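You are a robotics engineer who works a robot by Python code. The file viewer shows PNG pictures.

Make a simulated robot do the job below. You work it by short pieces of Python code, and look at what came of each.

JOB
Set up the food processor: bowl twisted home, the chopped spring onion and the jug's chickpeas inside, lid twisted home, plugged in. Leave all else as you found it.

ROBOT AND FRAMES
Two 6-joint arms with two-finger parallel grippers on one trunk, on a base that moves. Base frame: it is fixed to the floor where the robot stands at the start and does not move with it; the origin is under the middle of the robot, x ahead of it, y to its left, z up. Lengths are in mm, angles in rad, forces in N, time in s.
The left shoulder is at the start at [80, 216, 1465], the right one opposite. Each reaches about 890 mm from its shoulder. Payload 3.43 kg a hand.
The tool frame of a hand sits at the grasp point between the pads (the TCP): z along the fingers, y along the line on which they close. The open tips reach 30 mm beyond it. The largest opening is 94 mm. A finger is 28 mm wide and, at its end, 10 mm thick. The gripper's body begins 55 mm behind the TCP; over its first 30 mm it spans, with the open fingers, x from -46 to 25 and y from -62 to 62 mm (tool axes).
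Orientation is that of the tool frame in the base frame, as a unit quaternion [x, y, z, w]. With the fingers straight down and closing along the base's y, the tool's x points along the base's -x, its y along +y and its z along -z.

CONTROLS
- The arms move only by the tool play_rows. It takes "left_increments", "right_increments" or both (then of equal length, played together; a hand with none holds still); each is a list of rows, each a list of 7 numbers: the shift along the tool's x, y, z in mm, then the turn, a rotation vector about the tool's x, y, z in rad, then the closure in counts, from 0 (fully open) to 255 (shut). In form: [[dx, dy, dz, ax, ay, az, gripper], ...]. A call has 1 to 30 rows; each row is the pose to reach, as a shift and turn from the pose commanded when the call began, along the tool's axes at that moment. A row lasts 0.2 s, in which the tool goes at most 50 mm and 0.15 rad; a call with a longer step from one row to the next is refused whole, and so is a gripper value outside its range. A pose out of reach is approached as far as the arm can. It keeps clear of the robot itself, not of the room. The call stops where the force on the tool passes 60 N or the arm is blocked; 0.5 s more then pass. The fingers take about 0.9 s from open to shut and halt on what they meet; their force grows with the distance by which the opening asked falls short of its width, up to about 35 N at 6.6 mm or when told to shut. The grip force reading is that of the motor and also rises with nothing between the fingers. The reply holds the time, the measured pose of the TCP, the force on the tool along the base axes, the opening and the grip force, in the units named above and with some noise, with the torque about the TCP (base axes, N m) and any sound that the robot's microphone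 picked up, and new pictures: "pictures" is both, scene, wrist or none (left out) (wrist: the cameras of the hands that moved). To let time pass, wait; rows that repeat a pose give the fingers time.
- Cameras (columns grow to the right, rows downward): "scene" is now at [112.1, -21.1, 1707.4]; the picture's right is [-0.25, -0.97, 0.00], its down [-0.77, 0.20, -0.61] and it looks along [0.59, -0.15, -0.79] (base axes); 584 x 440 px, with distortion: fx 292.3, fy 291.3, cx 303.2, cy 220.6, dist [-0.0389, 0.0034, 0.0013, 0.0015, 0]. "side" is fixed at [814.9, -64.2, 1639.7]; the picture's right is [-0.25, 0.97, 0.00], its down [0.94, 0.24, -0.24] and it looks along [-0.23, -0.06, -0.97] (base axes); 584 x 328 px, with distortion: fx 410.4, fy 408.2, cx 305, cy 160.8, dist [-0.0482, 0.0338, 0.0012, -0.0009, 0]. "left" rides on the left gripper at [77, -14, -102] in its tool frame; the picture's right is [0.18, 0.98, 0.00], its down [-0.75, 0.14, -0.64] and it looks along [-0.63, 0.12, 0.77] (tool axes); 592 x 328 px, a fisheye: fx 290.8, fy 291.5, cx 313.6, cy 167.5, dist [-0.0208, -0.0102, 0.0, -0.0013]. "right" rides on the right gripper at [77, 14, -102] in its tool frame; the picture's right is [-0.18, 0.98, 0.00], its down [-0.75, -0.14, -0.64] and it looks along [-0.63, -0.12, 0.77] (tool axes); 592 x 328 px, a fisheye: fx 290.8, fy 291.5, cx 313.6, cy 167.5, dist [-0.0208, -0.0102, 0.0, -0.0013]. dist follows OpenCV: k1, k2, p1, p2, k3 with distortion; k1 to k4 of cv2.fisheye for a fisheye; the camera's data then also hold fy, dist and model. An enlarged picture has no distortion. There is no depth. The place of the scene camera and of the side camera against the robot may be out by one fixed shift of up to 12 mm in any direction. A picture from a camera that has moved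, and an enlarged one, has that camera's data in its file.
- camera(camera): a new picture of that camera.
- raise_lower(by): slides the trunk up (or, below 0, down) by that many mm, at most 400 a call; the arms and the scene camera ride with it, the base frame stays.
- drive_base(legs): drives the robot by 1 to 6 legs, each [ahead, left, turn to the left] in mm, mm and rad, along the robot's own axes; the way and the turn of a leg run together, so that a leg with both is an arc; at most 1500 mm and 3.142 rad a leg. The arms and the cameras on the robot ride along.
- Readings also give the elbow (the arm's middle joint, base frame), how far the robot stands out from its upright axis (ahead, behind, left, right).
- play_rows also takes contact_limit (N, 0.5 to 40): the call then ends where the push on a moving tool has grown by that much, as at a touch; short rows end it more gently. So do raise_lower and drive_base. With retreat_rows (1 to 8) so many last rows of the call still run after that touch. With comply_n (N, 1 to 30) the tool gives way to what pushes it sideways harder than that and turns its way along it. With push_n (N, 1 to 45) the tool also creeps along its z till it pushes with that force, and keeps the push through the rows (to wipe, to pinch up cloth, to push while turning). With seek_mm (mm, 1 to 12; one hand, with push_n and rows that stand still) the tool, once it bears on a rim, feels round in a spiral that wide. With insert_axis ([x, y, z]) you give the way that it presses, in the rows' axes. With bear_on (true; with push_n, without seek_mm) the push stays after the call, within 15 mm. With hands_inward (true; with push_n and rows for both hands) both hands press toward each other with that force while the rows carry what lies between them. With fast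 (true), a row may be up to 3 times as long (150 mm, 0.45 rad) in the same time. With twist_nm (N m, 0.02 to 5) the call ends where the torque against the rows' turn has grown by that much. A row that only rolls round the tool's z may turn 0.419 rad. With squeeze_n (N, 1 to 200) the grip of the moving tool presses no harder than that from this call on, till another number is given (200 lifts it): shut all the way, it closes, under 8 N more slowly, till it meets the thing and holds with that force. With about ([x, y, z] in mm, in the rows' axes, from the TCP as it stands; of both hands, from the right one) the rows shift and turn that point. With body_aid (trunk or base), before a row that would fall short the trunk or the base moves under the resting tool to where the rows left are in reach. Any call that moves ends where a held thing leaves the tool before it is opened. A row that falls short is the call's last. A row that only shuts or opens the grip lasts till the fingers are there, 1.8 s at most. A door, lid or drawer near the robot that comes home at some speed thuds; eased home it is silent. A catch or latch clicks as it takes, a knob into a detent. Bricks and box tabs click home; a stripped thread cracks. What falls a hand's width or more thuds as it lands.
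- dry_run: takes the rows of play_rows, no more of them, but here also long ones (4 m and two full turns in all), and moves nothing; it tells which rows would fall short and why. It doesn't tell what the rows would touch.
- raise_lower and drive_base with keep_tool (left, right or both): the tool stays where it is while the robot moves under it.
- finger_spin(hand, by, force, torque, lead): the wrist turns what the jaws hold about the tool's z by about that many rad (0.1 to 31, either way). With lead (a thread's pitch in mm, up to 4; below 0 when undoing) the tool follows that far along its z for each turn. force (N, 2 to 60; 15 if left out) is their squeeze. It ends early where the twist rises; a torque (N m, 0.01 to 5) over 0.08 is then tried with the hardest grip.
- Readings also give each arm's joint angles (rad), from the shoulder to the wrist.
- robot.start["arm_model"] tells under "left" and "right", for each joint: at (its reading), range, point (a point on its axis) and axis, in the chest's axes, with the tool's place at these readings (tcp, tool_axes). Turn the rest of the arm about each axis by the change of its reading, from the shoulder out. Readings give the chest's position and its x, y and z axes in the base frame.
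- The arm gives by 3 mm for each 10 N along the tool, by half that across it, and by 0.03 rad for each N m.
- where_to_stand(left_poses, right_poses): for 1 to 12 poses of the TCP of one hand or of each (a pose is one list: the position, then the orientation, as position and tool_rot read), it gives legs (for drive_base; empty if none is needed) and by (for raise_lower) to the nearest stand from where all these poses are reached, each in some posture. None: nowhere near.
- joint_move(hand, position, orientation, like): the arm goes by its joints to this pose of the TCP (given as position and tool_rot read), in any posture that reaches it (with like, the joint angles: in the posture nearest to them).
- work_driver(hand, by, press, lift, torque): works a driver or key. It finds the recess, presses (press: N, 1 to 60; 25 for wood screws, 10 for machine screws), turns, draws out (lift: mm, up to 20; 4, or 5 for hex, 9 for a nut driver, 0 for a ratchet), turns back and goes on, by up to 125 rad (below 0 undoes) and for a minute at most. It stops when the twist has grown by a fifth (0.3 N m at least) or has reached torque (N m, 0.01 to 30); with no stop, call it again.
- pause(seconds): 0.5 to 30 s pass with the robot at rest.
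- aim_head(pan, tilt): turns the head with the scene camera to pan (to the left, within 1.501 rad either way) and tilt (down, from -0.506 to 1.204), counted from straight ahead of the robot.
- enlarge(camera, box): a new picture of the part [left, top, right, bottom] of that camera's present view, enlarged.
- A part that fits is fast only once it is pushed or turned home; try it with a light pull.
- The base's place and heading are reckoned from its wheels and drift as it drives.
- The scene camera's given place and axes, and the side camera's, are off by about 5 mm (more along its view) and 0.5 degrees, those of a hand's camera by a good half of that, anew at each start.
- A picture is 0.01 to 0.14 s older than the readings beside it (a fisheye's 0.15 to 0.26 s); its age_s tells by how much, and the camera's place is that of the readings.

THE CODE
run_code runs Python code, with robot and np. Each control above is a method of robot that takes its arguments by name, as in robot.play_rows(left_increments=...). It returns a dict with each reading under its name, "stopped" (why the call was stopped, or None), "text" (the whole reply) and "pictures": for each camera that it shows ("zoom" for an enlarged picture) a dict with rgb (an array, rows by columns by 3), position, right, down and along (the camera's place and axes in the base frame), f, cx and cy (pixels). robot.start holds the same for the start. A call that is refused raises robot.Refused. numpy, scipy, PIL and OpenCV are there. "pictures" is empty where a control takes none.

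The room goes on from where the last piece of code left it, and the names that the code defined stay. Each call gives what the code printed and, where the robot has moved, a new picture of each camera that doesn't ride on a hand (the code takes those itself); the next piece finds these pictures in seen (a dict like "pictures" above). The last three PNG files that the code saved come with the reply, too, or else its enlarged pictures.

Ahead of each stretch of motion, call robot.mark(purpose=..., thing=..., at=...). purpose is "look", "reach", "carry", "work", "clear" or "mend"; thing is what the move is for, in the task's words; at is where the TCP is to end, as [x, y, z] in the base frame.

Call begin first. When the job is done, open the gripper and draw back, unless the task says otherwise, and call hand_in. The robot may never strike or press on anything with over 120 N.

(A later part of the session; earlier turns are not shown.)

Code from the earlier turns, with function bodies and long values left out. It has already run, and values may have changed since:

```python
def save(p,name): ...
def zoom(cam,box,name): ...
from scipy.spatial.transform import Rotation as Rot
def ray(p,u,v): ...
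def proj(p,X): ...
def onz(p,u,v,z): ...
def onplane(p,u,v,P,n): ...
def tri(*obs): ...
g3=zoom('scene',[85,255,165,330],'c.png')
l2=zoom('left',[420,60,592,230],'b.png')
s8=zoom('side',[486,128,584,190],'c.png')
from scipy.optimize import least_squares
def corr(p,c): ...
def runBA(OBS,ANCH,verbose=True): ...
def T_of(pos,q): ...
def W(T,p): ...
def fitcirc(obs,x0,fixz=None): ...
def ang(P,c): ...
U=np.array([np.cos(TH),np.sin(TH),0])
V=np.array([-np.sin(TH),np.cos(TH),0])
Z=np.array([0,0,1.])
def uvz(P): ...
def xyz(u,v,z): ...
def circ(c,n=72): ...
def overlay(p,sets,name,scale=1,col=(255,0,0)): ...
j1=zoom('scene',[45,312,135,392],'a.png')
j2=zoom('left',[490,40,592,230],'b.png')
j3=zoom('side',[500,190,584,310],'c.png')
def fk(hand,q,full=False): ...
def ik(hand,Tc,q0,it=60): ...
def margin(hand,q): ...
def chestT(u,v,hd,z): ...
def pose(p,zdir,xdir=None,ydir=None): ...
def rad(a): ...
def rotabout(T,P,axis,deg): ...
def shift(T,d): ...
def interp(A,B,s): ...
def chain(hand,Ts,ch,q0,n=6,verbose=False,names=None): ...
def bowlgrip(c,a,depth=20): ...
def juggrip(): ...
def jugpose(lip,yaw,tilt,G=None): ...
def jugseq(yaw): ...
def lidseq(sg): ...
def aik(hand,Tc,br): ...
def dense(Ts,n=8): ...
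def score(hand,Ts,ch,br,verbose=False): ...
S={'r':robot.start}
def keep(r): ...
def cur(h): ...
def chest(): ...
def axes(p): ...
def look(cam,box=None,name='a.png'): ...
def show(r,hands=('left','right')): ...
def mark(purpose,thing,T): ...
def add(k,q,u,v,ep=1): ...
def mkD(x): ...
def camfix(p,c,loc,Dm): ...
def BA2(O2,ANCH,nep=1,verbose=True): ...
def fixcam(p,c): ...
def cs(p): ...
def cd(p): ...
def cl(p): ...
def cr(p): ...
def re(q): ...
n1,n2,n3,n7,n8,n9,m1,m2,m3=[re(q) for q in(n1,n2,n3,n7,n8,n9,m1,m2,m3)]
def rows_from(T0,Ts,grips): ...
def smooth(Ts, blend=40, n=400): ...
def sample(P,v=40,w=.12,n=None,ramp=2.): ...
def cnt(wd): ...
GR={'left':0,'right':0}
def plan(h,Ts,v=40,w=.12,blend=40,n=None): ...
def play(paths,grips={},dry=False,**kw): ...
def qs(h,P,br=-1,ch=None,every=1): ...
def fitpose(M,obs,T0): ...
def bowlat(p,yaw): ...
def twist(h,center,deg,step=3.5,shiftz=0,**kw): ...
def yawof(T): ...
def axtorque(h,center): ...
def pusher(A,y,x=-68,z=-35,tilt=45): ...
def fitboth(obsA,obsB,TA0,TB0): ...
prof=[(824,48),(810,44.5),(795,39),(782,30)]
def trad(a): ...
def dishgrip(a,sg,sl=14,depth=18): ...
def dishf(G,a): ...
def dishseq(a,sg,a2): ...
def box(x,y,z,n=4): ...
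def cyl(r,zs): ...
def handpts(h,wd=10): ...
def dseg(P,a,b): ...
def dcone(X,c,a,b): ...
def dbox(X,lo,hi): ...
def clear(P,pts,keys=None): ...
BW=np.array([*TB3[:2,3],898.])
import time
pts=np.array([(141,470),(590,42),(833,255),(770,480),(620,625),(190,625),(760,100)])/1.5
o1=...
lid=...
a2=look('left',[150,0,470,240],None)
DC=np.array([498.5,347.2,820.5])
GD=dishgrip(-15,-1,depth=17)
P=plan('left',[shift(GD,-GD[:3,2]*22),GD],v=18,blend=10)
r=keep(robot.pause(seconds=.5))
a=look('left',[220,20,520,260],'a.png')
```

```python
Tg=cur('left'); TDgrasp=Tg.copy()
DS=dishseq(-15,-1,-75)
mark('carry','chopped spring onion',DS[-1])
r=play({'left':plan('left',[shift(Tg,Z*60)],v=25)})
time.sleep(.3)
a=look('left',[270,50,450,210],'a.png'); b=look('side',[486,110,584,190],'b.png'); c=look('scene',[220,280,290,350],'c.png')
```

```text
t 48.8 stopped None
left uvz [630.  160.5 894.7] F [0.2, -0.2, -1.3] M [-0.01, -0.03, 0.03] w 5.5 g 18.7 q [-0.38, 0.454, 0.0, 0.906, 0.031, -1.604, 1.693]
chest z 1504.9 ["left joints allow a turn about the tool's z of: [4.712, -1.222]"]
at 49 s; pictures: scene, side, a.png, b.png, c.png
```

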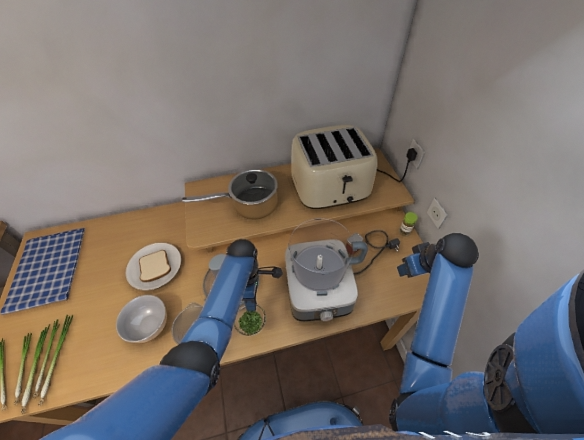

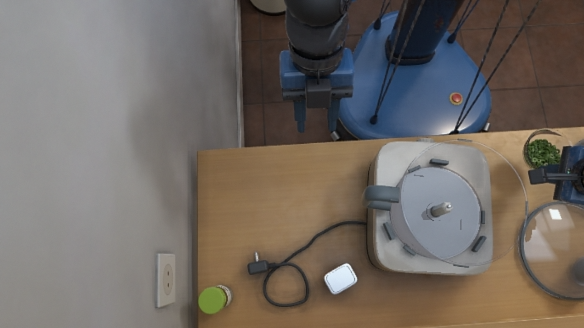

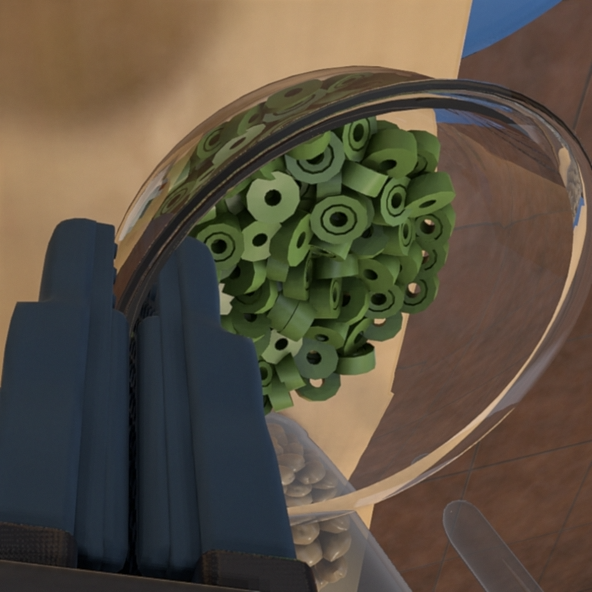

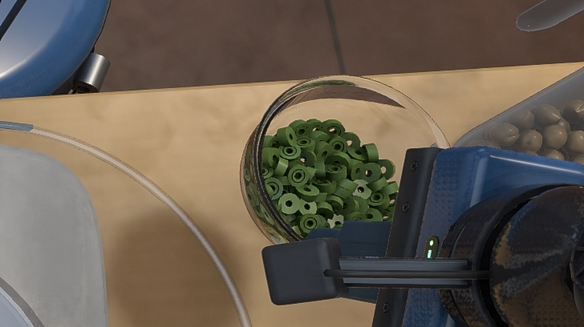

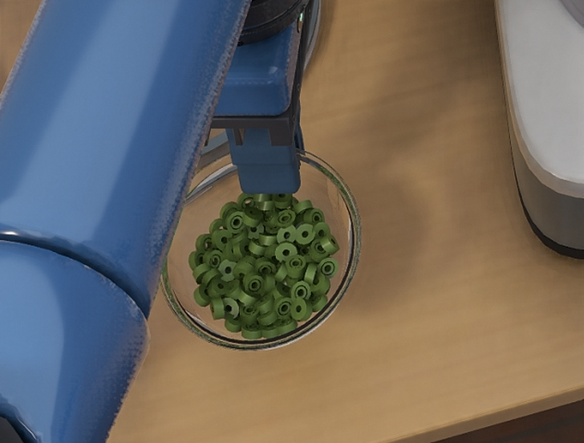

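```python
def fitring(obs,c0,R,fixR=True):
    def mk(x): return x[:3],Rot.from_rotvec([x[3]/100,x[4]/100,0]).apply(Z)
    def res(x):
        c_,n_=mk(x);return [np.linalg.norm(onplane(p,u,v,c_,n_)-c_)-(R if fixR else x[5]) for p,pts in obs for u,v in pts]
    s=least_squares(res,np.r_[c0,0,0,R]);c_,n_=mk(s.x);print('ring',uvz(c_),'normal',uvz(n_),'res',np.abs(s.fun).max().round(1),s.x[5]);return c_,n_
c_,n_=fitring([(a,[(450,79),(560,118),(570,335),(480,440),(340,515),(300,120)]),(b,[(345,75),(440,128),(252,150),(280,100),(400,90)]),(c,[(361,235),(250,349),(330,165),(325,320),(175,310)])],DC+Z*60,48.7)
Tn=cur('left'); Dh=np.eye(4); Dh[:3,3]=c_; ax=np.cross(Z,n_); Dh[:3,:3]=Rot.from_rotvec(ax).as_matrix()
DinT=np.linalg.inv(Tn)@Dh
Dl=np.eye(4);Dl[:3,3]=DC; GD2=Dl@np.linalg.inv(DinT)   # grip pose for the dish level at its place
fD,L0=dishf(GD2,-15); yaw=-60; d2=-trad(-75); up=BW-d2*30
seq=[fD(L0*[1,1,0]+U*30+Z*1000,-12,15),fD(L0*[1,1,0]+U*55+Z*1092,yaw*.4,32),fD(up+Z*192,yaw,42)]
P1=plan('left',seq,v=38,w=.1,blend=45)
dp=np.concatenate([circ([0,0,z-824,r_],25) for z,r_ in prof]);dp=dp@DinT[:3,:3].T+DinT[:3,3]
print(len(P1),clear(P1,handpts('left')),clear(P1,dp));qs('left',P1,every=2)
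P2=sample(smooth([seq[-1],fD(up+Z*172,yaw,78),fD(up+Z*166,yaw,122)],40),20,.075);print(len(P2),clear(P2,handpts('left'),['bowl']),clear(P2,dp,['bowl']));qs('left',P2,every=3)
```

```text
ring [584.2  175.69 877.72] normal [0.01 0.   1.  ] res 3.0 48.7
18 {'bowl': (27, 1), 'base': (79, 0), 'jug': (84, 0), 'shelf': (193, 0), 'table': (90, 0), 'wall': (357, 17), 'toaster': (217, 17), 'dish': (47, 0), 'hdl': (92, 16)} {'bowl': (29, 12), 'base': (81, 1), 'jug': (45, 0), 'shelf': (244, 2), 'table': (63, 0), 'wall': (361, 17), 'toaster': (189, 17), 'dish': (24, 0), 'hdl': (31, 17)}
Traceback (most recent call last):
  File "code59", line 14, in <module>
    print(len(P1),clear(P1,handpts('left')),clear(P1,dp));qs('left',P1,every=2)
                                                          ~~^^^^^^^^^^^^^^^^^^^
  File "code29", line 57, in qs
    q,o=aik(h,np.linalg.inv(ch)@T,br); print(uvz(T[:3,3]).round(),q,round(o),round(margin(h,q),2))
        ~~~^^^^^^^^^^^^^^^^^^^^^^^^^^
  File "code22", line 7, in aik
    q2=ph-b-a1; q4=g+a1-a2
                   ~~~~^~~
TypeError: unsupported operand type(s) for -: 'float' and 'dict'
at 49 s; pictures: none, as the robot has not moved
```

```python
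def aik(hand,Tc,br):
    L1=np.hypot(37.1,362.45); a1=np.arctan2(37.1,362.45); L2=np.hypot(37,317.55); a2=np.arctan2(-37,317.55)
    sg=1 if hand=='left' else -1
    w=Tc[:3,3]-205*Tc[:3,2]-np.array([79.7,sg*215.65,.2])
    yaw=np.arctan2(w[1],w[0]); r=np.hypot(w[0],w[1]); Dd=np.hypot(r,w[2]); over=max(0,Dd-(L1+L2-2)); Dd=min(Dd,L1+L2-.5)
    ph=np.arctan2(r,-w[2]); b=np.arccos((L1*L1+Dd*Dd-L2*L2)/(2*L1*Dd)); g=np.pi-np.arccos((L1*L1+L2*L2-Dd*Dd)/(2*L1*L2))
    q2=ph-b-a1; q4=g+a1-a2
    Ra=Rot.from_euler('z',yaw).as_matrix()@Rot.from_euler('y',-(q2+q4)).as_matrix()
    M=Ra.T@Tc[:3,:3]@np.diag([-1,1,-1.])
    s=np.hypot(M[0,2],M[1,2]); be=np.arctan2(s,M[2,2])*(1 if br<0 else -1); k=1 if br<0 else -1
    a=np.arctan2(k*M[1,2],k*M[0,2]); c=np.arctan2(k*M[2,1],-k*M[2,0])
    return np.array([sg*yaw,q2,0,q4,sg*a,-be,sg*c]),over
qs('left',P1,every=2)
P2=sample(smooth([seq[-1],fD(up+Z*172,yaw,78),fD(up+Z*166,yaw,122)],40),20,.075);print(len(P2),clear(P2,handpts('left'),['bowl']),clear(P2,dp,['bowl']));qs('left',P2,every=3)
play({'left':P1},dry=True)
```

```text
[631. 159. 904.] [-0.39  0.44  0.    0.97  0.03 -1.63  1.68] 0 0.37
[637. 152. 966.] [-0.4   0.35  0.    1.31  0.01 -1.78  1.62] 0 0.23
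[ 642.  144. 1037.] [-0.42  0.32  0.    1.59  0.   -1.89  1.53] 0 0.12
[ 645.  140. 1101.] [-0.41  0.3   0.    1.81  0.03 -1.95  1.42] 0 0.06
[ 649.  121. 1151.] [-0.42  0.33  0.    1.93  0.09 -1.96  1.34] 0 0.05
[ 663.   53. 1160.] [-0.51  0.42  0.    1.8   0.13 -1.87  1.29] 0 0.13
[ 677.  -17. 1162.] [-0.59  0.53  0.    1.61  0.17 -1.76  1.23] 0 0.25
[ 691.  -87. 1164.] [-0.66  0.66  0.    1.36  0.21 -1.63  1.13] 0 0.38
[ 704. -149. 1166.] [-0.7   0.82  0.    1.07  0.26 -1.47  1.02] 0 0.53
21 {'bowl': (20, 20)} {'bowl': (35, 3)}
[ 705. -156. 1166.] [-0.71  0.83  0.    1.05  0.27 -1.44  1.  ] 0 0.56
[ 700. -139. 1166.] [-0.65  0.67  0.    1.27  0.41 -1.35  0.95] 0 0.66
[ 695. -120. 1167.] [-0.6   0.53  0.    1.41  0.59 -1.2   0.86] 0 0.8
[ 690. -101. 1164.] [-0.54  0.41  0.    1.47  0.82 -1.04  0.7 ] 0 0.97
[ 685.  -82. 1156.] [-0.49  0.32  0.    1.44  1.14 -0.89  0.42] 0 1.11
[ 680.  -63. 1147.] [-0.45  0.28  0.    1.34  1.56 -0.85  0.04] 0 1.16
[ 675.  -44. 1139.] [-0.43  0.27  0.    1.17  1.97 -0.94 -0.35] 0 0.89
dry 18 every row is in reach
at 49 s; pictures: scene, side
```

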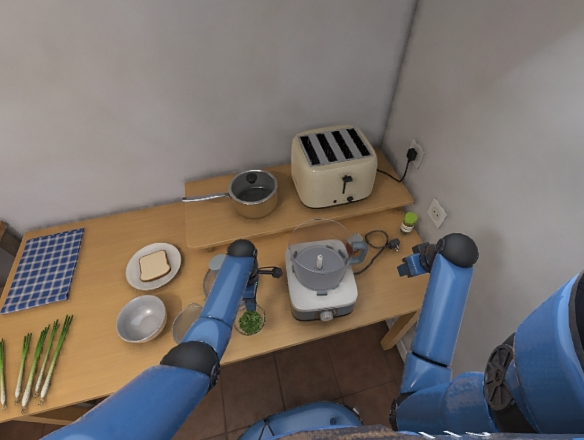

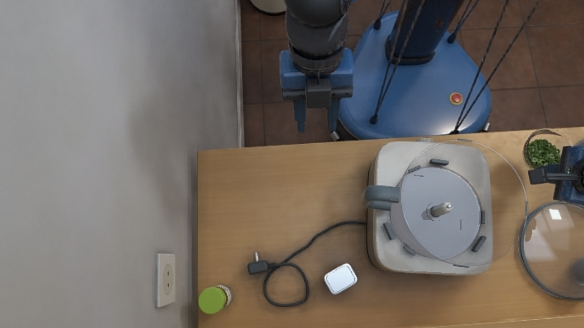

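```python
r=play({'left':P1})
time.sleep(.3)
a=look('left',[150,0,520,260],'a.png'); b=look('side',[345,110,545,290],'b.png'); c=look('scene',[275,185,385,300],'c.png')
```

```text
t 52.8 stopped None
left uvz [ 705.  -158.2 1166.5] F [-0.2, 0.1, -0.7] M [-0.02, -0.01, 0.0] w 5.4 g 18.5 q [-0.712, 0.829, 0.0, 1.042, 0.262, -1.454, 1.005]
chest z 1504.9 ["left joints allow a turn about the tool's z of: [4.014, -1.92]"]
at 53 s; pictures: scene, side, a.png, b.png, c.png
```

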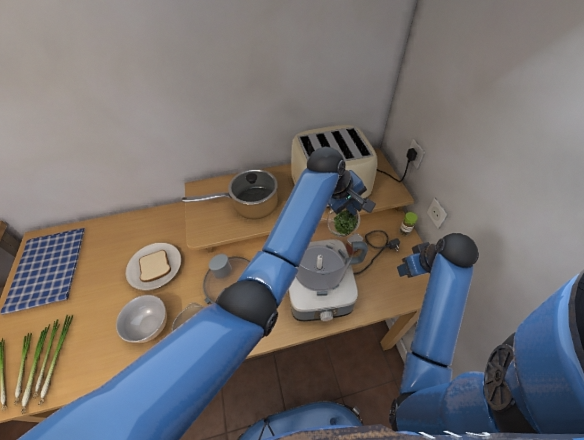

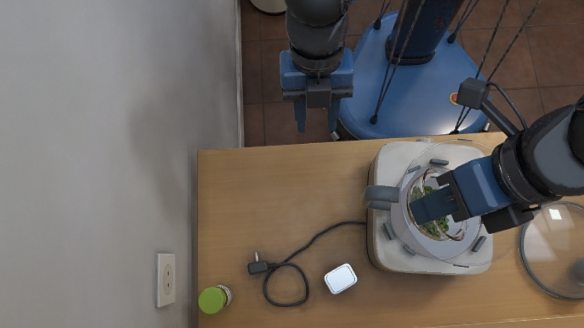

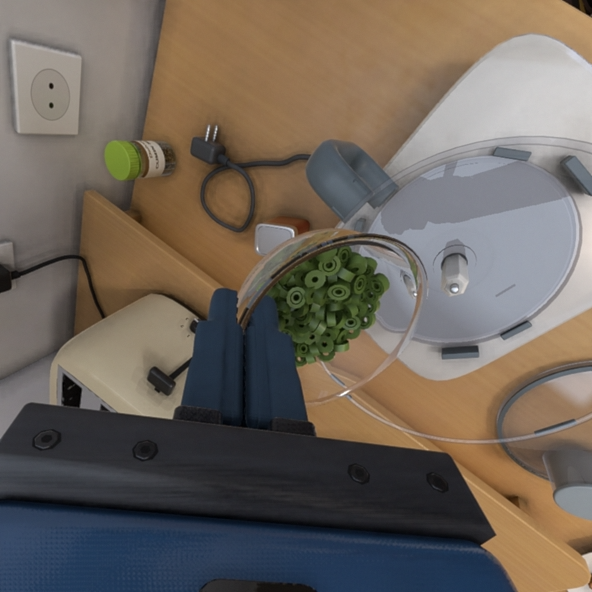

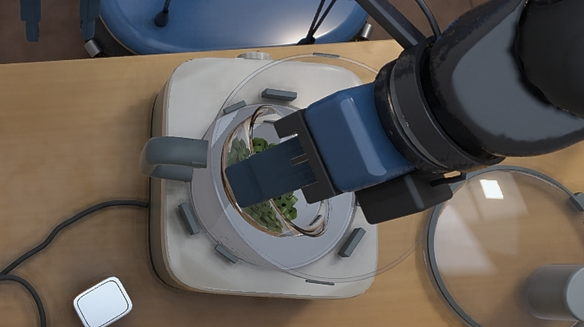

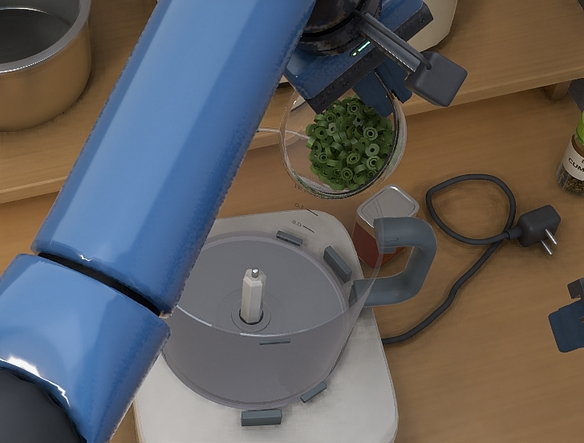

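```python
mark('work','chopped spring onion',P2[-1])
P2=plan('left',[fD(up+Z*172,yaw,78),fD(up+Z*166,yaw,122)],v=20,w=.075)
r=play({'left':P2+[P2[-1]]*2})
time.sleep(.3)
a=look('left',[150,0,560,290],'a.png'); b=look('side',[345,110,545,290],'b.png'); c=look('scene',[265,185,385,320],'c.png')
```

```text
t 57.6 stopped None
left uvz [ 673.2  -36.7 1134.6] F [-0.3, 0.2, -1.5] M [0.05, 0.03, 0.01] w 5.4 g 18.3 q [-0.422, 0.283, 0.0, 1.105, 2.08, -0.997, -0.447]
chest z 1504.9 ["left joints allow a turn about the tool's z of: [2.443, -3.316]"]
at 58 s; pictures: scene, side, a.png, b.png, c.png
```

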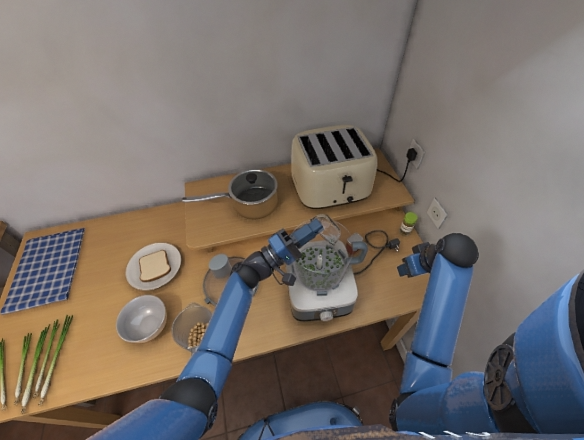

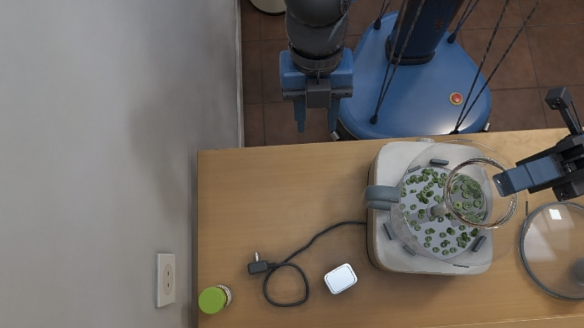

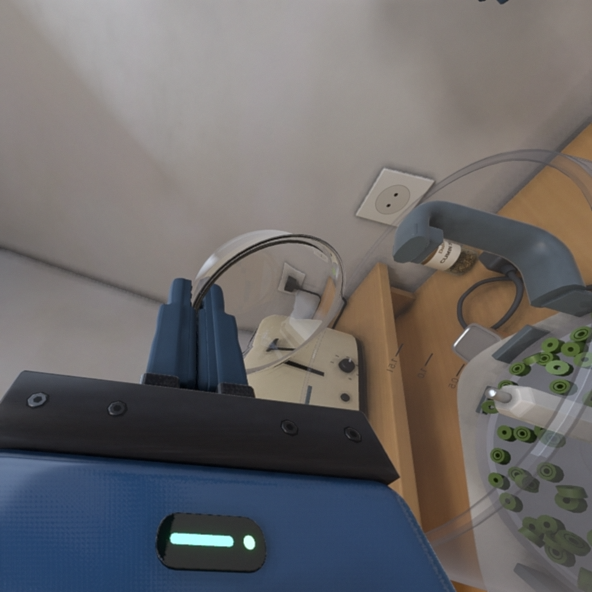

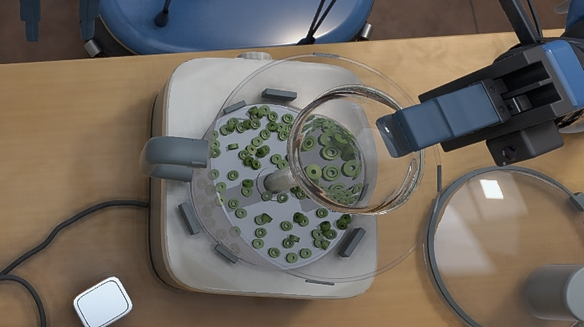

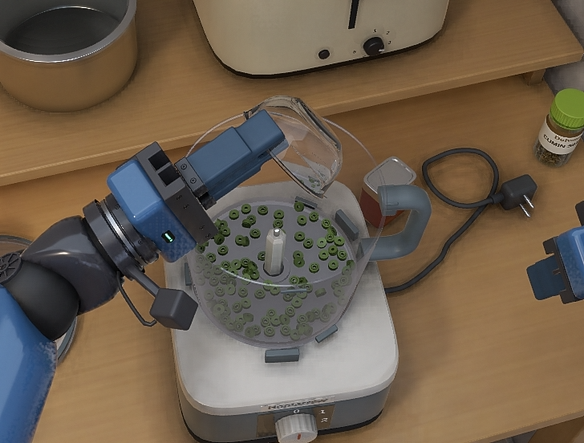

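```python
seq=[fD(up+Z*195+V*60,yaw,105),fD(up+Z*195+V*205-U*40,yaw*.7,62),fD(L0+Z*170+U*10,-10,18),fD(L0+Z*85,0,0)]
P=plan('left',seq,v=42,w=.13,blend=45)
print(len(P),clear(P,handpts('left')),clear(P,dp));qs('left',P,every=2)
play({'left':P},dry=True)
```

```text
21 {'bowl': (26, 20), 'base': (95, 20), 'jug': (89, 20), 'shelf': (202, 20), 'table': (109, 20), 'wall': (476, 0), 'toaster': (245, 0), 'dish': (66, 20), 'hdl': (124, 0)} {'bowl': (43, 5), 'base': (80, 20), 'jug': (45, 19), 'shelf': (248, 0), 'table': (83, 20), 'wall': (423, 0), 'toaster': (203, 0), 'dish': (43, 20), 'hdl': (57, 0)}
[ 674.  -33. 1140.] [-0.41  0.27  0.    1.16  2.02 -0.98 -0.38] 0 0.84
[ 678.   -6. 1171.] [-0.34  0.2   0.    1.49  1.55 -0.95  0.11] 0 1.06
[ 676.   21. 1182.] [-0.31  0.16  0.    1.73  1.14 -1.03  0.53] 0 0.83
[ 672.   45. 1183.] [-0.31  0.16  0.    1.89  0.81 -1.19  0.82] 0 0.67
[ 668.   70. 1184.] [-0.32  0.19  0.    1.99  0.55 -1.42  1.02] 0 0.57
[ 659.   91. 1159.] [-0.36  0.2   0.    2.01  0.35 -1.58  1.17] 0 0.43
[ 647.  109. 1119.] [-0.39  0.2   0.    1.95  0.21 -1.68  1.31] 0 0.32
[ 635.  127. 1079.] [-0.42  0.21  0.    1.86  0.09 -1.78  1.44] 0 0.23
[ 625.  144. 1035.] [-0.43  0.24  0.    1.69  0.01 -1.85  1.56] 0 0.16
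[626. 154. 962.] [-0.41  0.33  0.    1.33  0.01 -1.79  1.66] 0 0.21
[628. 158. 923.] [-0.39  0.42  0.    1.05  0.03 -1.71  1.71] 0 0.29
dry 21 every row is in reach
at 58 s; pictures: scene, side
```

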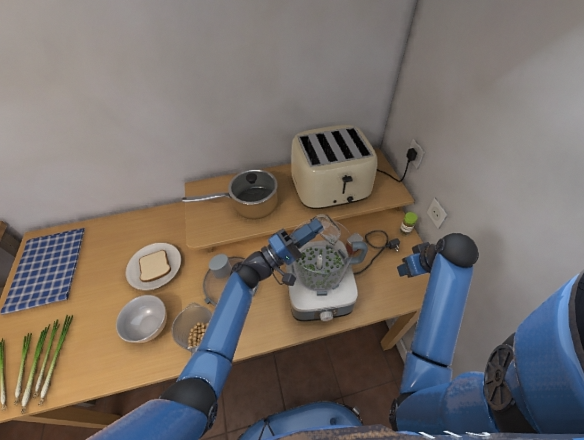

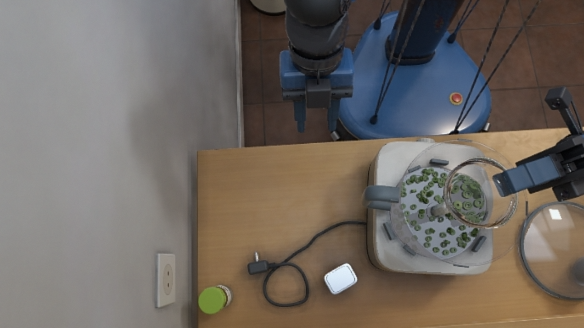

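```python
mark('carry','empty onion dish',GD2)
r=play({'left':P})
r=keep(robot.raise_lower(by=-68));show(r)
Tc=cur('left'); print('height left',Tc[2,3]-GD2[2,3])
P=[interp(Tc,shift(GD2,-Z*7),s) for s in np.linspace(0,1,7)[1:]]
r=play({'left':P},contact_limit=3)
print((np.linalg.inv(GD2)@cur('left'))[:3,3],cur('left')[2,3]-GD2[2,3])
c=look('scene',[200,270,300,360],'c.png')
```

```text
t 62.3 stopped None
left uvz [628.6 157.  923.3] F [0.1, 0.4, -0.5] M [0.0, -0.04, 0.0] w 5.4 g 18.8 q [-0.389, 0.417, 0.0, 1.059, 0.03, -1.712, 1.702]
chest z 1504.9 ["left joints allow a turn about the tool's z of: [4.712, -1.222]"]
t 63.7 stopped None
left uvz [630.  158.1 855.9] F [0.0, 0.8, -1.2] M [-0.01, -0.06, 0.02] w 5.4 g 18.1 q [-0.389, 0.419, 0.0, 1.054, 0.03, -1.707, 1.702]
right uvz [ 539.4 -283.9  987.1] F [-1.0, 0.0, 0.2] M [-0.03, -0.02, 0.01] w 36.0 g 0.1 q [0.627, -0.072, 0.0, 2.096, 0.202, -1.731, -0.55]
chest z 1439.6 []
height left 18.22028036763311
t 65.4 stopped stopped in row 6 (left hand): the force on the tool changed by as much as was asked; the commanded pose now lies on the row's line, as far along as the tool got
left uvz [629.2 158.5 836.6] F [0.1, 0.3, -1.2] M [-0.01, -0.01, 0.01] w 5.4 g 18.0 q [-0.393, 0.44, 0.0, 0.956, 0.023, -1.641, 1.705]
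chest z 1439.5 ["left joints allow a turn about the tool's z of: [4.712, -1.222]", "stopped in row 6 (left hand): the force on the tool changed by as much as was asked; the commanded pose now lies on the row's line, as far along as the tool got"]
[-0.97 -1.16  0.83] -1.0797196323668459
at 65 s; pictures: scene, side, c.png
```

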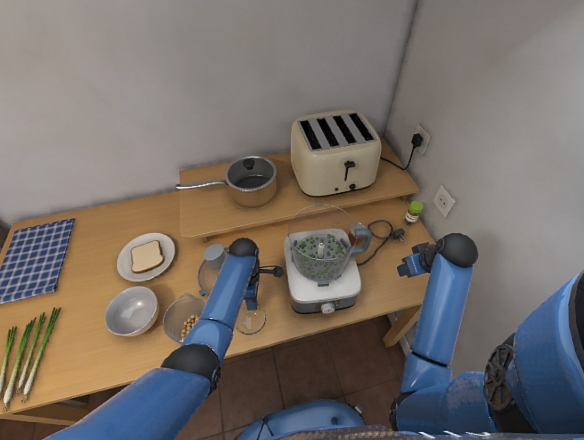

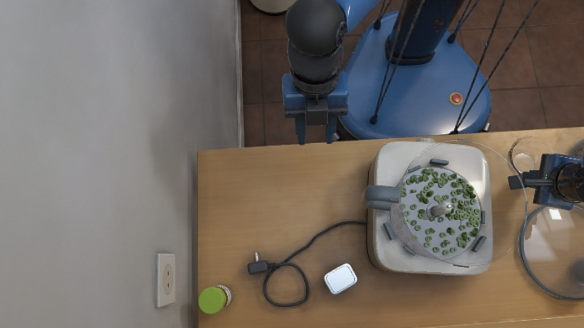

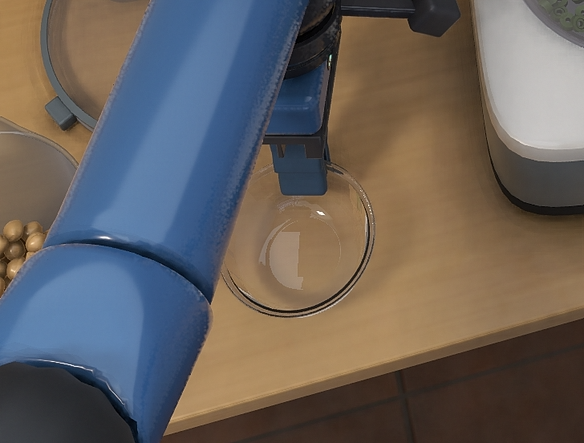

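```python
Tc=cur('left')
parkL=pose(xyz(640,520,1020),-Z*np.cos(.1)+U*np.sin(.1),xdir=trad(-60))
up1=shift(Tc,-Tc[:3,2]*45)
P=[Tc,Tc]+sample(smooth([Tc,up1,shift(interp(up1,parkL,.25),Z*95),parkL],35),42,.12)
print(len(P),clear(P[4:],handpts('left',26)),min(margin('left',aik('left',np.linalg.inv(chest())@T,-1)[0]) for T in P))
mark('clear','empty onion dish',parkL)
r=play({'left':P},{'left':[cnt(20),cnt(24),cnt(24),cnt(24),cnt(24),cnt(24),cnt(40),cnt(55),cnt(70),cnt(78)]},squeeze_n=200)
time.sleep(.3)
a=look('left',None,'a.png'); b=look('side',[500,85,584,190],'b.png'); c=look('scene',[150,285,250,380],'c.png')
```

```text
16 {'bowl': (44, 0), 'base': (87, 0), 'jug': (38, 2), 'shelf': (188, 0), 'table': (94, 0), 'wall': (612, 0), 'toaster': (303, 0), 'dish': (55, 0), 'hdl': (217, 0)} -0.1511256978749227
t 68.1 stopped None
left uvz [638.5 202.1 952. ] F [-0.4, 0.3, -0.2] M [-0.03, 0.01, -0.03] w 40.7 g 0.0 q [-0.295, 0.358, 0.0, 1.457, 0.01, -2.012, 1.717]
chest z 1440.0 ['left hand out of reach, approached as far as the arm can: row 7 (row 7: joint 5 at its end (1 is at the shoulder); short by 26.0 mm and 0.035 rad)', "left joints allow a turn about the tool's z of: [4.712, -1.222]"]
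at 68 s; pictures: scene, side, a.png, b.png, c.png
```

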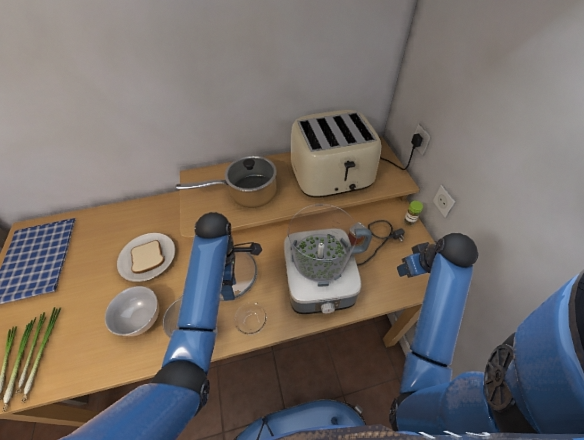

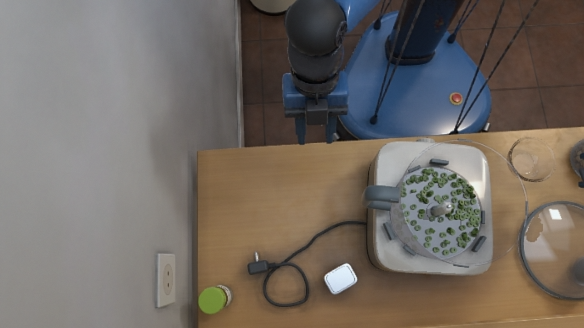

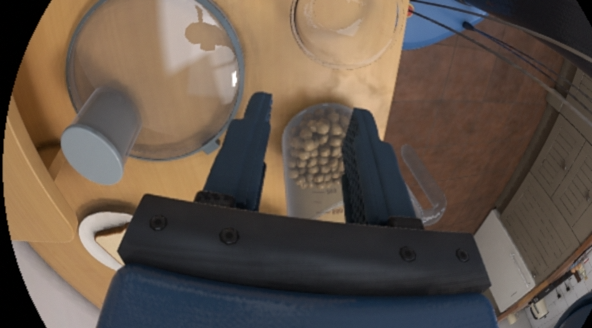

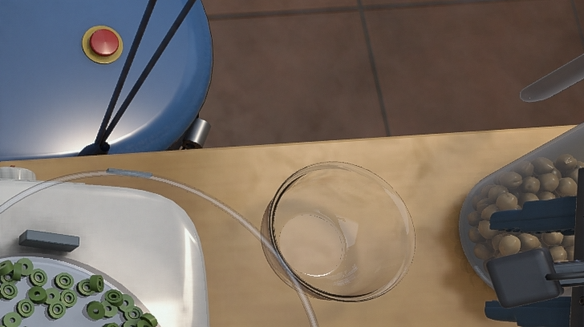

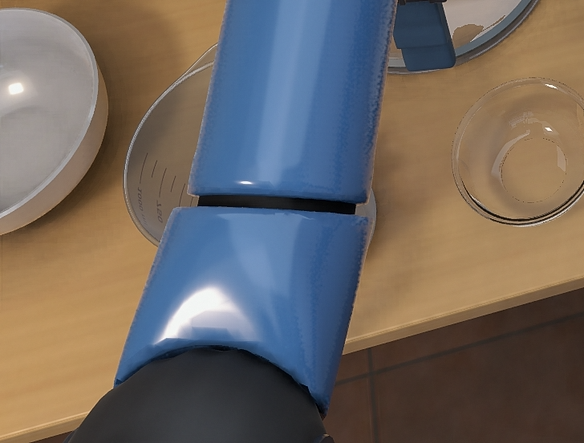

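```python
jl=look('left',[330,110,480,260],'a.png'); ll=look('left',[50,0,260,200],'b.png'); js=look('side',[555,90,584,130],'c.png')
def ok(h,P,br=-1,ch=None):
    Ci=np.linalg.inv(chest() if ch is None else ch); o=[aik(h,Ci@T,br) for T in P]
    m=min(margin(h,q) for q,_ in o); ov=max(x for _,x in o); print(h,'rows',len(P),'margin',round(m,3),'over',round(ov,1)); return m>-.006 and ov<1
Tc=cur('left')
parkL=pose(xyz(640,520,1010),-Z*np.cos(.25)+U*np.sin(.25),xdir=trad(-60))
mid=pose(xyz(655,250,1000),-Z*np.cos(.1)+U*np.sin(.1),xdir=trad(-85))
P=plan('left',[mid,parkL],v=44)
print(ok('left',P),clear(P,handpts('left',60)))
```

```text
left rows 12 margin 0.001 over 0
True {'bowl': (76, 0), 'base': (143, 0), 'jug': (34, 2), 'shelf': (201, 0), 'table': (138, 0), 'wall': (645, 0), 'toaster': (319, 0), 'dish': (101, 0), 'hdl': (251, 0)}
at 68 s; pictures: a.png, b.png, c.png
```

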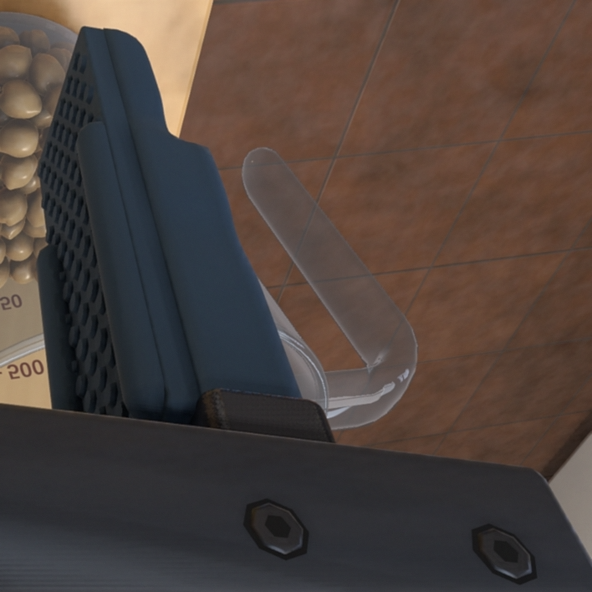

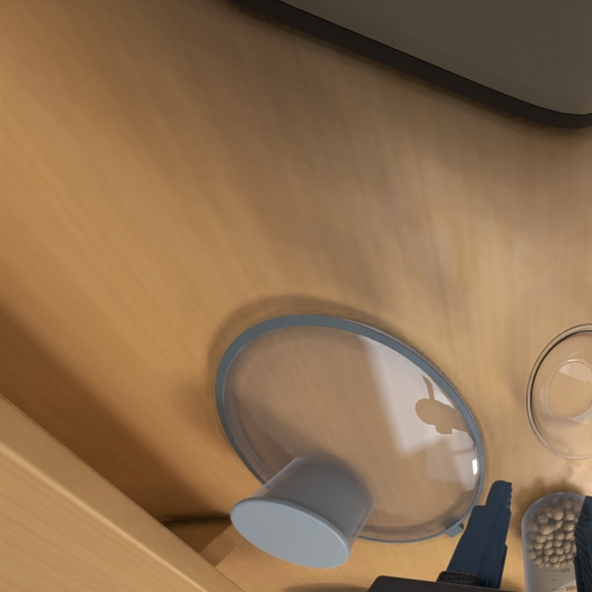

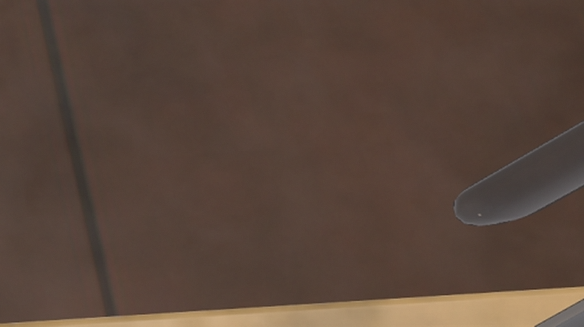

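```python
ll2=look('left',[52,80,150,190],'b.png')
r=play({'left':P},{'left':list(np.linspace(cnt(42),cnt(76),8))})
time.sleep(.3)
a=look('left',None,'a.png'); jc=look('scene',[155,285,235,375],'c.png')
```

```text
t 70.9 stopped None
left uvz [ 641.1  523.1 1010.6] F [0.7, -0.2, 0.1] M [0.0, 0.01, -0.01] w 76.6 g 0.0 q [0.48, 0.223, 0.0, 1.833, 0.124, -1.829, 1.655]
chest z 1440.0 ["left joints allow a turn about the tool's z of: [4.538, -1.222]"]
at 71 s; pictures: scene, side, b.png, a.png, c.png
```

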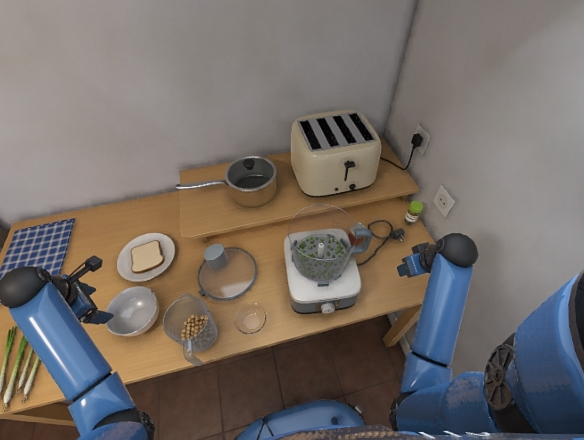

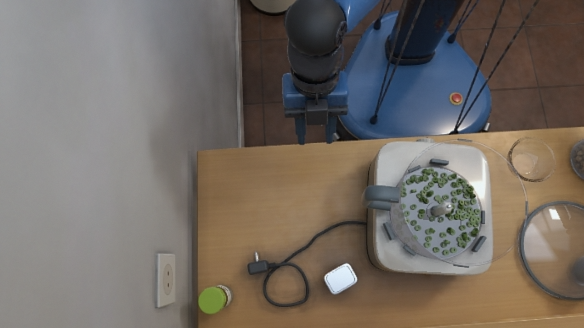

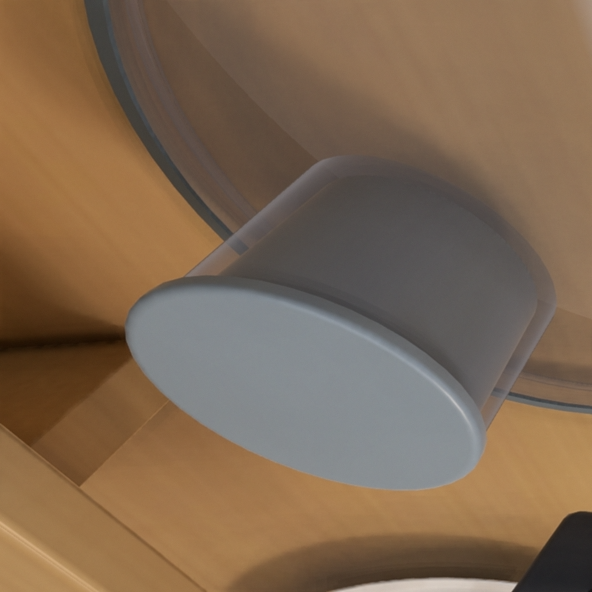

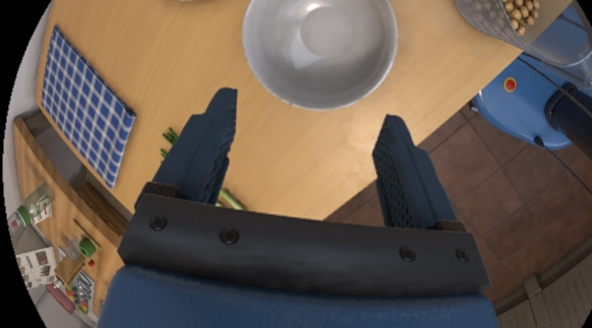

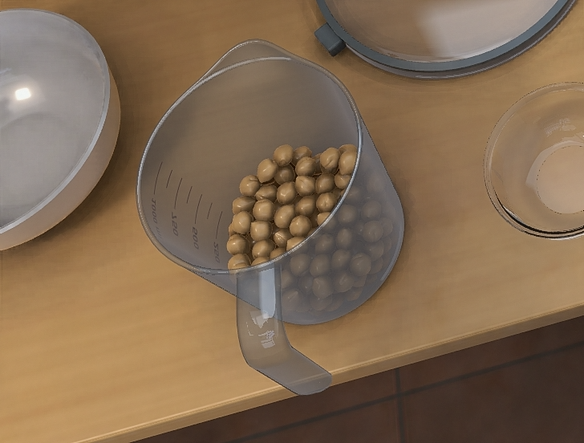

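```python
jug=fitcirc([(cs(j1),[(91,240),(160,304),(290,254),(361,120),(300,54),(125,140),(110,285),(340,190)]),(m1,[(45,320),(330,44),(513,240),(220,508),(100,160),(460,395),(100,460),(460,100)]),(jc,[(137,200),(210,275),(360,135),(290,57),(320,228),(170,108)])],[450,500,920,60]);print('jug rim',jug)
JC=np.array([*jug[0][:2],780.]);JZ=jug[0][2]
sil=[(jl,[(283,160),(350,250),(405,322),(247,193),(300,272),(362,358)]),(cl(j2),[(420,103),(591,122),(400,135),(591,163)]),(cs(j1),[(310,350),(400,371),(270,387),(365,405)]),(jc,[(290,345),(328,372),(250,366),(295,392)]),(js,[(470,186),(583,122),(530,212),(583,186)])]
def res(x):
    ja,r0,sl,ar,at=x; r_=rad(ja);t_=rad(ja+90);o=[]
    for p,pts in sil:
        for u,v in pts:
            O,d=ray(p,u,v);O=O-JC
            A=np.array([(O@r_-r0-sl*(O[2]-80))/ar,O@t_/at]);B=np.array([(d@r_-sl*d[2])/ar,d@t_/at])
            o.append((abs(A[0]*B[1]-A[1]*B[0])/np.linalg.norm(B)-1)*8)
    return o
s=least_squares(res,[-160,92,0,6,11],loss='soft_l1');print(s.x,s.fun.round(1))
JA,JR,JS=s.x[:3]
pl_=lambda p,u,v:(lambda P:((P-JC)@rad(JA),P[2]))(onplane(p,u,v,JC,rad(JA+90)))
print('tip',pl_(jl,260,148),'inner corner',pl_(jl,367,368),'outer',pl_(jl,417,360),'top',pl_(jl,360,427))
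P,e=tri((cs(j1),222,45),(m1,195,537),(jc,253,40));print('spout',ang(P,JC),P,e)
```

```text
jug rim (array([455.06, 494.89, 924.59,  58.92]), np.float64(2.748216308725823))
[-161.82   94.75    0.05    5.35   11.11] [ 1.1  0.3 -0.  -1.4 -0.5 -0.7  0.6 -0.2 -0.3 -0.3  0.4  0.4 -0.4 -0.5 -0.1 -0.7  0.5  0.5 -1.1 -1.8  0.9  1.9]
tip (np.float64(100.13342902035336), np.float64(803.998372895049)) inner corner (np.float64(86.81843964403316), np.float64(904.3923383437394)) outer (np.float64(102.87351356124451), np.float64(904.023056458692)) top (np.float64(74.48402919568974), np.float64(922.7605777832456))
spout (17.3, 72.5) [524.29 516.43 920.7 ] [2.15 2.99 1.82]
at 71 s; pictures: none, as the robot has not moved
```

```python
def juggrip(pitch=12):
    r_=rad(JA); t_=rad(JA-90); p=np.radians(pitch); zd=t_*np.cos(p)-Z*np.sin(p)
    return pose(JC+r_*94.8+Z*82-zd*8,zd,xdir=Z)
GJ=juggrip()
LJ=JC+rad(JA+180)*65+Z*143
def jp(lip,yaw,tilt,G=None):
    G=GJ if G is None else G
    d=rad(JA+180); T=rotabout(G,LJ,np.cross(Z,d),tilt); T=rotabout(T,LJ,Z,yaw); return shift(T,np.array(lip)-LJ)
jw=np.concatenate([circ([*JC[:2],780+h_,51+h_*.058],25) for h_ in np.linspace(0,144,9)]+[[JC+rad(JA+180)*73+Z*142],[JC+rad(JA)*100+Z*25],[JC+rad(JA)*100+Z*135]])
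jpts=(jw-GJ[:3,3])@GJ[:3,:3]
def jugway(yaw,G=None):
    d=rad(JA+180+yaw); B0=BW*[1,1,0]
    A=[jp(LJ+Z*70,0,0,G),jp(xyz(665,190,1105),yaw*.3,22,G),jp(xyz(655,25,1125),yaw*.8,52,G),jp(B0-d*50+Z*1085,yaw,68,G)]
    B=[jp(B0-d*46+Z*1068,yaw,88,G),jp(B0-d*42+Z*1063,yaw,112,G)]
    return A,B
ch=chest()
for yaw in(-25,-35,-45):
    A,B=jugway(yaw); PP=sample(smooth([GJ]+A+B,40),35,.08)
    print(yaw,[float(x) for x in score('right',[GJ]+A+B,ch,1)],clear(PP,handpts('right',12),['bowl','base','dish','table','hdl']),clear(PP,jpts,['bowl','base','hdl']))
A,B=jugway(-35);score('right',[shift(GJ,-GJ[:3,2]*70),GJ]+A+B,ch,1,True)
q0=np.array(S['r']['right_joint angles'])
for tgt in [shift(GJ,-GJ[:3,2]*70),shift(GJ,-GJ[:3,2]*150+Z*60-U*30),pose(xyz(450,40,930),trad(75)-Z*.25,xdir=Z),pose(xyz(470,-20,930),trad(60)-Z*.25,xdir=Z),pose(xyz(450,0,900),trad(70)-Z*.3,xdir=Z)]:
    q1,o=aik('right',np.linalg.inv(ch)@tgt,1); PP=[ch@fk('right',q0+(q1-q0)*s) for s in np.linspace(0,1,21)]
    print(q1,o,clear(PP,handpts('right',36),['bowl','base','dish','table','hdl']),uvz(PP[10][:3,3]).round())
```

```text
-25 [0.21, 0.0, 0.88, 0.96, 0.9] {'bowl': (84, 6), 'base': (47, 0), 'dish': (34, 0), 'table': (57, 0), 'hdl': (119, 30)} {'bowl': (30, 21), 'base': (128, 11), 'hdl': (75, 30)}
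-35 [0.15, 0.0, 0.88, 0.96, 0.9] {'bowl': (91, 5), 'base': (47, 0), 'dish': (34, 0), 'table': (57, 0), 'hdl': (119, 30)} {'bowl': (30, 21), 'base': (132, 11), 'hdl': (82, 30)}
-45 [0.11, 0.0, 0.88, 0.96, 1.0] {'bowl': (97, 5), 'base': (47, 0), 'dish': (34, 0), 'table': (57, 0), 'hdl': (119, 31)} {'bowl': (30, 22), 'base': (137, 12), 'hdl': (90, 31)}
[-0.5  -0.01  0.    1.19 -1.59  1.04 -1.91] elbow [ 246.  -81. 1077.] wrist [492.  50. 921.]
[-0.67  0.13  0.    0.96 -1.45  0.89 -2.02] elbow [ 284.  -44. 1086.] wrist [492. 119. 906.]
[-0.67  0.02  0.    1.34 -1.67  0.88 -1.67] elbow [ 254.  -68. 1079.] wrist [492. 119. 976.]
[-0.41 -0.19  0.    2.1  -1.95  1.17 -0.71] elbow [ 188. -109. 1077.] wrist [ 475.   14. 1149.]
[ 0.03 -0.2   0.    2.42 -1.85  1.43  0.04] elbow [ 184.  -95. 1077.] wrist [ 458. -106. 1241.]
[ 0.28 -0.18  0.    2.35 -1.71  1.51  0.24] elbow [ 192.  -89. 1077.] wrist [ 463. -169. 1227.]
[ 0.34 -0.02  0.    2.2  -1.61  1.53  0.57] elbow [ 244. -106. 1077.] wrist [ 509. -202. 1227.]
[ 0.39  0.14  0.    1.97 -1.52  1.51  0.91] elbow [ 298. -130. 1086.] wrist [ 567. -242. 1218.]
[-0.5  -0.01  0.    1.19 -1.59  1.04 -1.91] 0 {'bowl': (0, 9), 'base': (10, 19), 'dish': (29, 20), 'table': (64, 20), 'hdl': (0, 7)} [ 747. -179. 1000.]
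[-0.28 -0.25  0.    1.68 -1.75  1.27 -1.66] 0 {'bowl': (0, 14), 'base': (63, 18), 'dish': (120, 20), 'table': (142, 20), 'hdl': (5, 11)} [ 703. -218. 1086.]
[ 0.29 -0.41  0.    1.73 -1.82  1.55 -1.82] 0 {'bowl': (0, 17), 'base': (39, 19), 'dish': (134, 20), 'table': (131, 20), 'hdl': (5, 14)} [ 635. -321. 1083.]
[ 0.55 -0.43  0.    1.75 -1.82  1.54 -1.83] 0 {'bowl': (0, 16), 'base': (33, 19), 'dish': (172, 20), 'table': (129, 20), 'hdl': (21, 15)} [ 598. -372. 1081.]
[ 0.48 -0.39  0.    1.65 -1.89  1.61 -1.91] 0 {'bowl': (0, 15), 'base': (19, 19), 'dish': (148, 20), 'table': (100, 20), 'hdl': (3, 14)} [ 616. -358. 1071.]
at 71 s; pictures: none, as the robot has not moved
```

```python
def juggrip(pitch=18):
    r_=rad(JA); t_=rad(JA-90); p=np.radians(pitch); zd=t_*np.cos(p)-Z*np.sin(p)
    return pose(JC+r_*94.8+Z*84-zd*8,zd,xdir=-Z)
GJ=juggrip(); jpts=(jw-GJ[:3,3])@GJ[:3,:3]
for yaw in(-25,-35,-45):
    A,B=jugway(yaw); PP=sample(smooth([GJ]+A+B,40),35,.08)
    print(yaw,[float(x) for x in score('right',[GJ]+A+B,ch,-1)],clear(PP,handpts('right',12),['bowl','base','dish','table','hdl']),clear(PP,jpts,['bowl','base','hdl']))
A,B=jugway(-35);score('right',[GJ]+A+B,ch,-1,True)
PRE=shift(GJ,-GJ[:3,2]*75)
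Tc=cur('right')
mid=shift(interp(Tc,PRE,.55),np.zeros(3)); mid[:3,3]=xyz(470,30,950)
P=plan('right',[mid,shift(GJ,-GJ[:3,2]*125-U*6),PRE],v=45,w=.135,blend=60)
print(ok('right',P),clear(P,handpts('right',36)));qs('right',P,every=2)
play({'right':P},dry=True)
```

```text
-25 [0.18, 0.0, 0.84, 1.09, 1.0] {'bowl': (90, 6), 'base': (55, 0), 'dish': (38, 0), 'table': (30, 0), 'hdl': (127, 30)} {'bowl': (30, 21), 'base': (128, 11), 'hdl': (75, 30)}
-35 [0.17, 0.0, 0.84, 1.09, 1.0] {'bowl': (96, 5), 'base': (55, 0), 'dish': (38, 0), 'table': (30, 0), 'hdl': (130, 30)} {'bowl': (30, 21), 'base': (132, 11), 'hdl': (82, 30)}
-45 [0.12, 0.0, 0.84, 1.09, 1.0] {'bowl': (102, 5), 'base': (55, 0), 'dish': (38, 0), 'table': (30, 0), 'hdl': (135, 31)} {'bowl': (30, 22), 'base': (137, 12), 'hdl': (90, 31)}
[-0.68  0.1   0.    1.09  1.49 -0.84 -1.81] elbow [ 274.  -51. 1083.] wrist [492. 125. 930.]
[-0.68  0.02  0.    1.42  1.27 -0.89 -1.48] elbow [ 251.  -70. 1078.] wrist [ 492.  125. 1000.]
[-0.41 -0.14  0.    2.13  1.1  -1.29 -0.61] elbow [ 204. -102. 1076.] wrist [ 484.   18. 1171.]
[ 0.05 -0.11  0.    2.4   1.3  -1.56  0.09] elbow [ 213.  -96. 1076.] wrist [ 477. -110. 1255.]
[ 0.29 -0.1   0.    2.31  1.46 -1.62  0.27] elbow [ 219.  -97. 1076.] wrist [ 484. -177. 1236.]
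[ 0.34  0.04  0.    2.13  1.59 -1.62  0.57] elbow [ 266. -114. 1079.] wrist [ 532. -211. 1228.]
[ 0.39  0.19  0.    1.88  1.71 -1.58  0.86] elbow [ 314. -136. 1091.] wrist [ 588. -250. 1209.]
right rows 17 margin 0.29 over 0
True {'bowl': (66, 5), 'base': (34, 16), 'jug': (19, 16), 'shelf': (328, 0), 'table': (45, 16), 'wall': (215, 0), 'toaster': (374, 0), 'dish': (44, 16), 'hdl': (112, 0)}
[ 537. -274.  985.] [ 0.63 -0.1   0.    2.1   0.23 -1.72 -0.57] 0 0.29
[ 521. -203.  977.] [ 0.57 -0.24  0.    2.18  0.38 -1.65 -0.66] 0 0.36
[ 503. -122.  968.] [ 0.46 -0.38  0.    2.21  0.54 -1.54 -0.77] 0 0.35
[486. -41. 958.] [ 0.27 -0.48  0.    2.19  0.68 -1.38 -0.87] 0 0.37
[474.  33. 948.] [ 0.04 -0.5   0.    2.1   0.82 -1.22 -0.98] 0 0.46
[476.  91. 934.] [-0.12 -0.43  0.    1.94  0.99 -1.15 -1.18] 0 0.62
[481. 145. 920.] [-0.25 -0.3   0.    1.74  1.16 -1.13 -1.41] 0 0.82
[487. 208. 902.] [-0.4  -0.13  0.    1.47  1.32 -1.12 -1.67] 0 0.89
[492. 248. 890.] [-0.51 -0.05  0.    1.34  1.37 -1.02 -1.71] 0 0.99
dry 17 right hand would fall short: row 5, 6, 7, 8, 9, 10, 11, 12, 13, 14, 15, 16, 17 (row 5: the arm would meet the robot's body; short by 33.0 mm and 0.105 rad; another posture of the arm reaches the last pose; with body_aid the robot looks for a place from which the rows are in reach)
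at 71 s; pictures: scene, side
```

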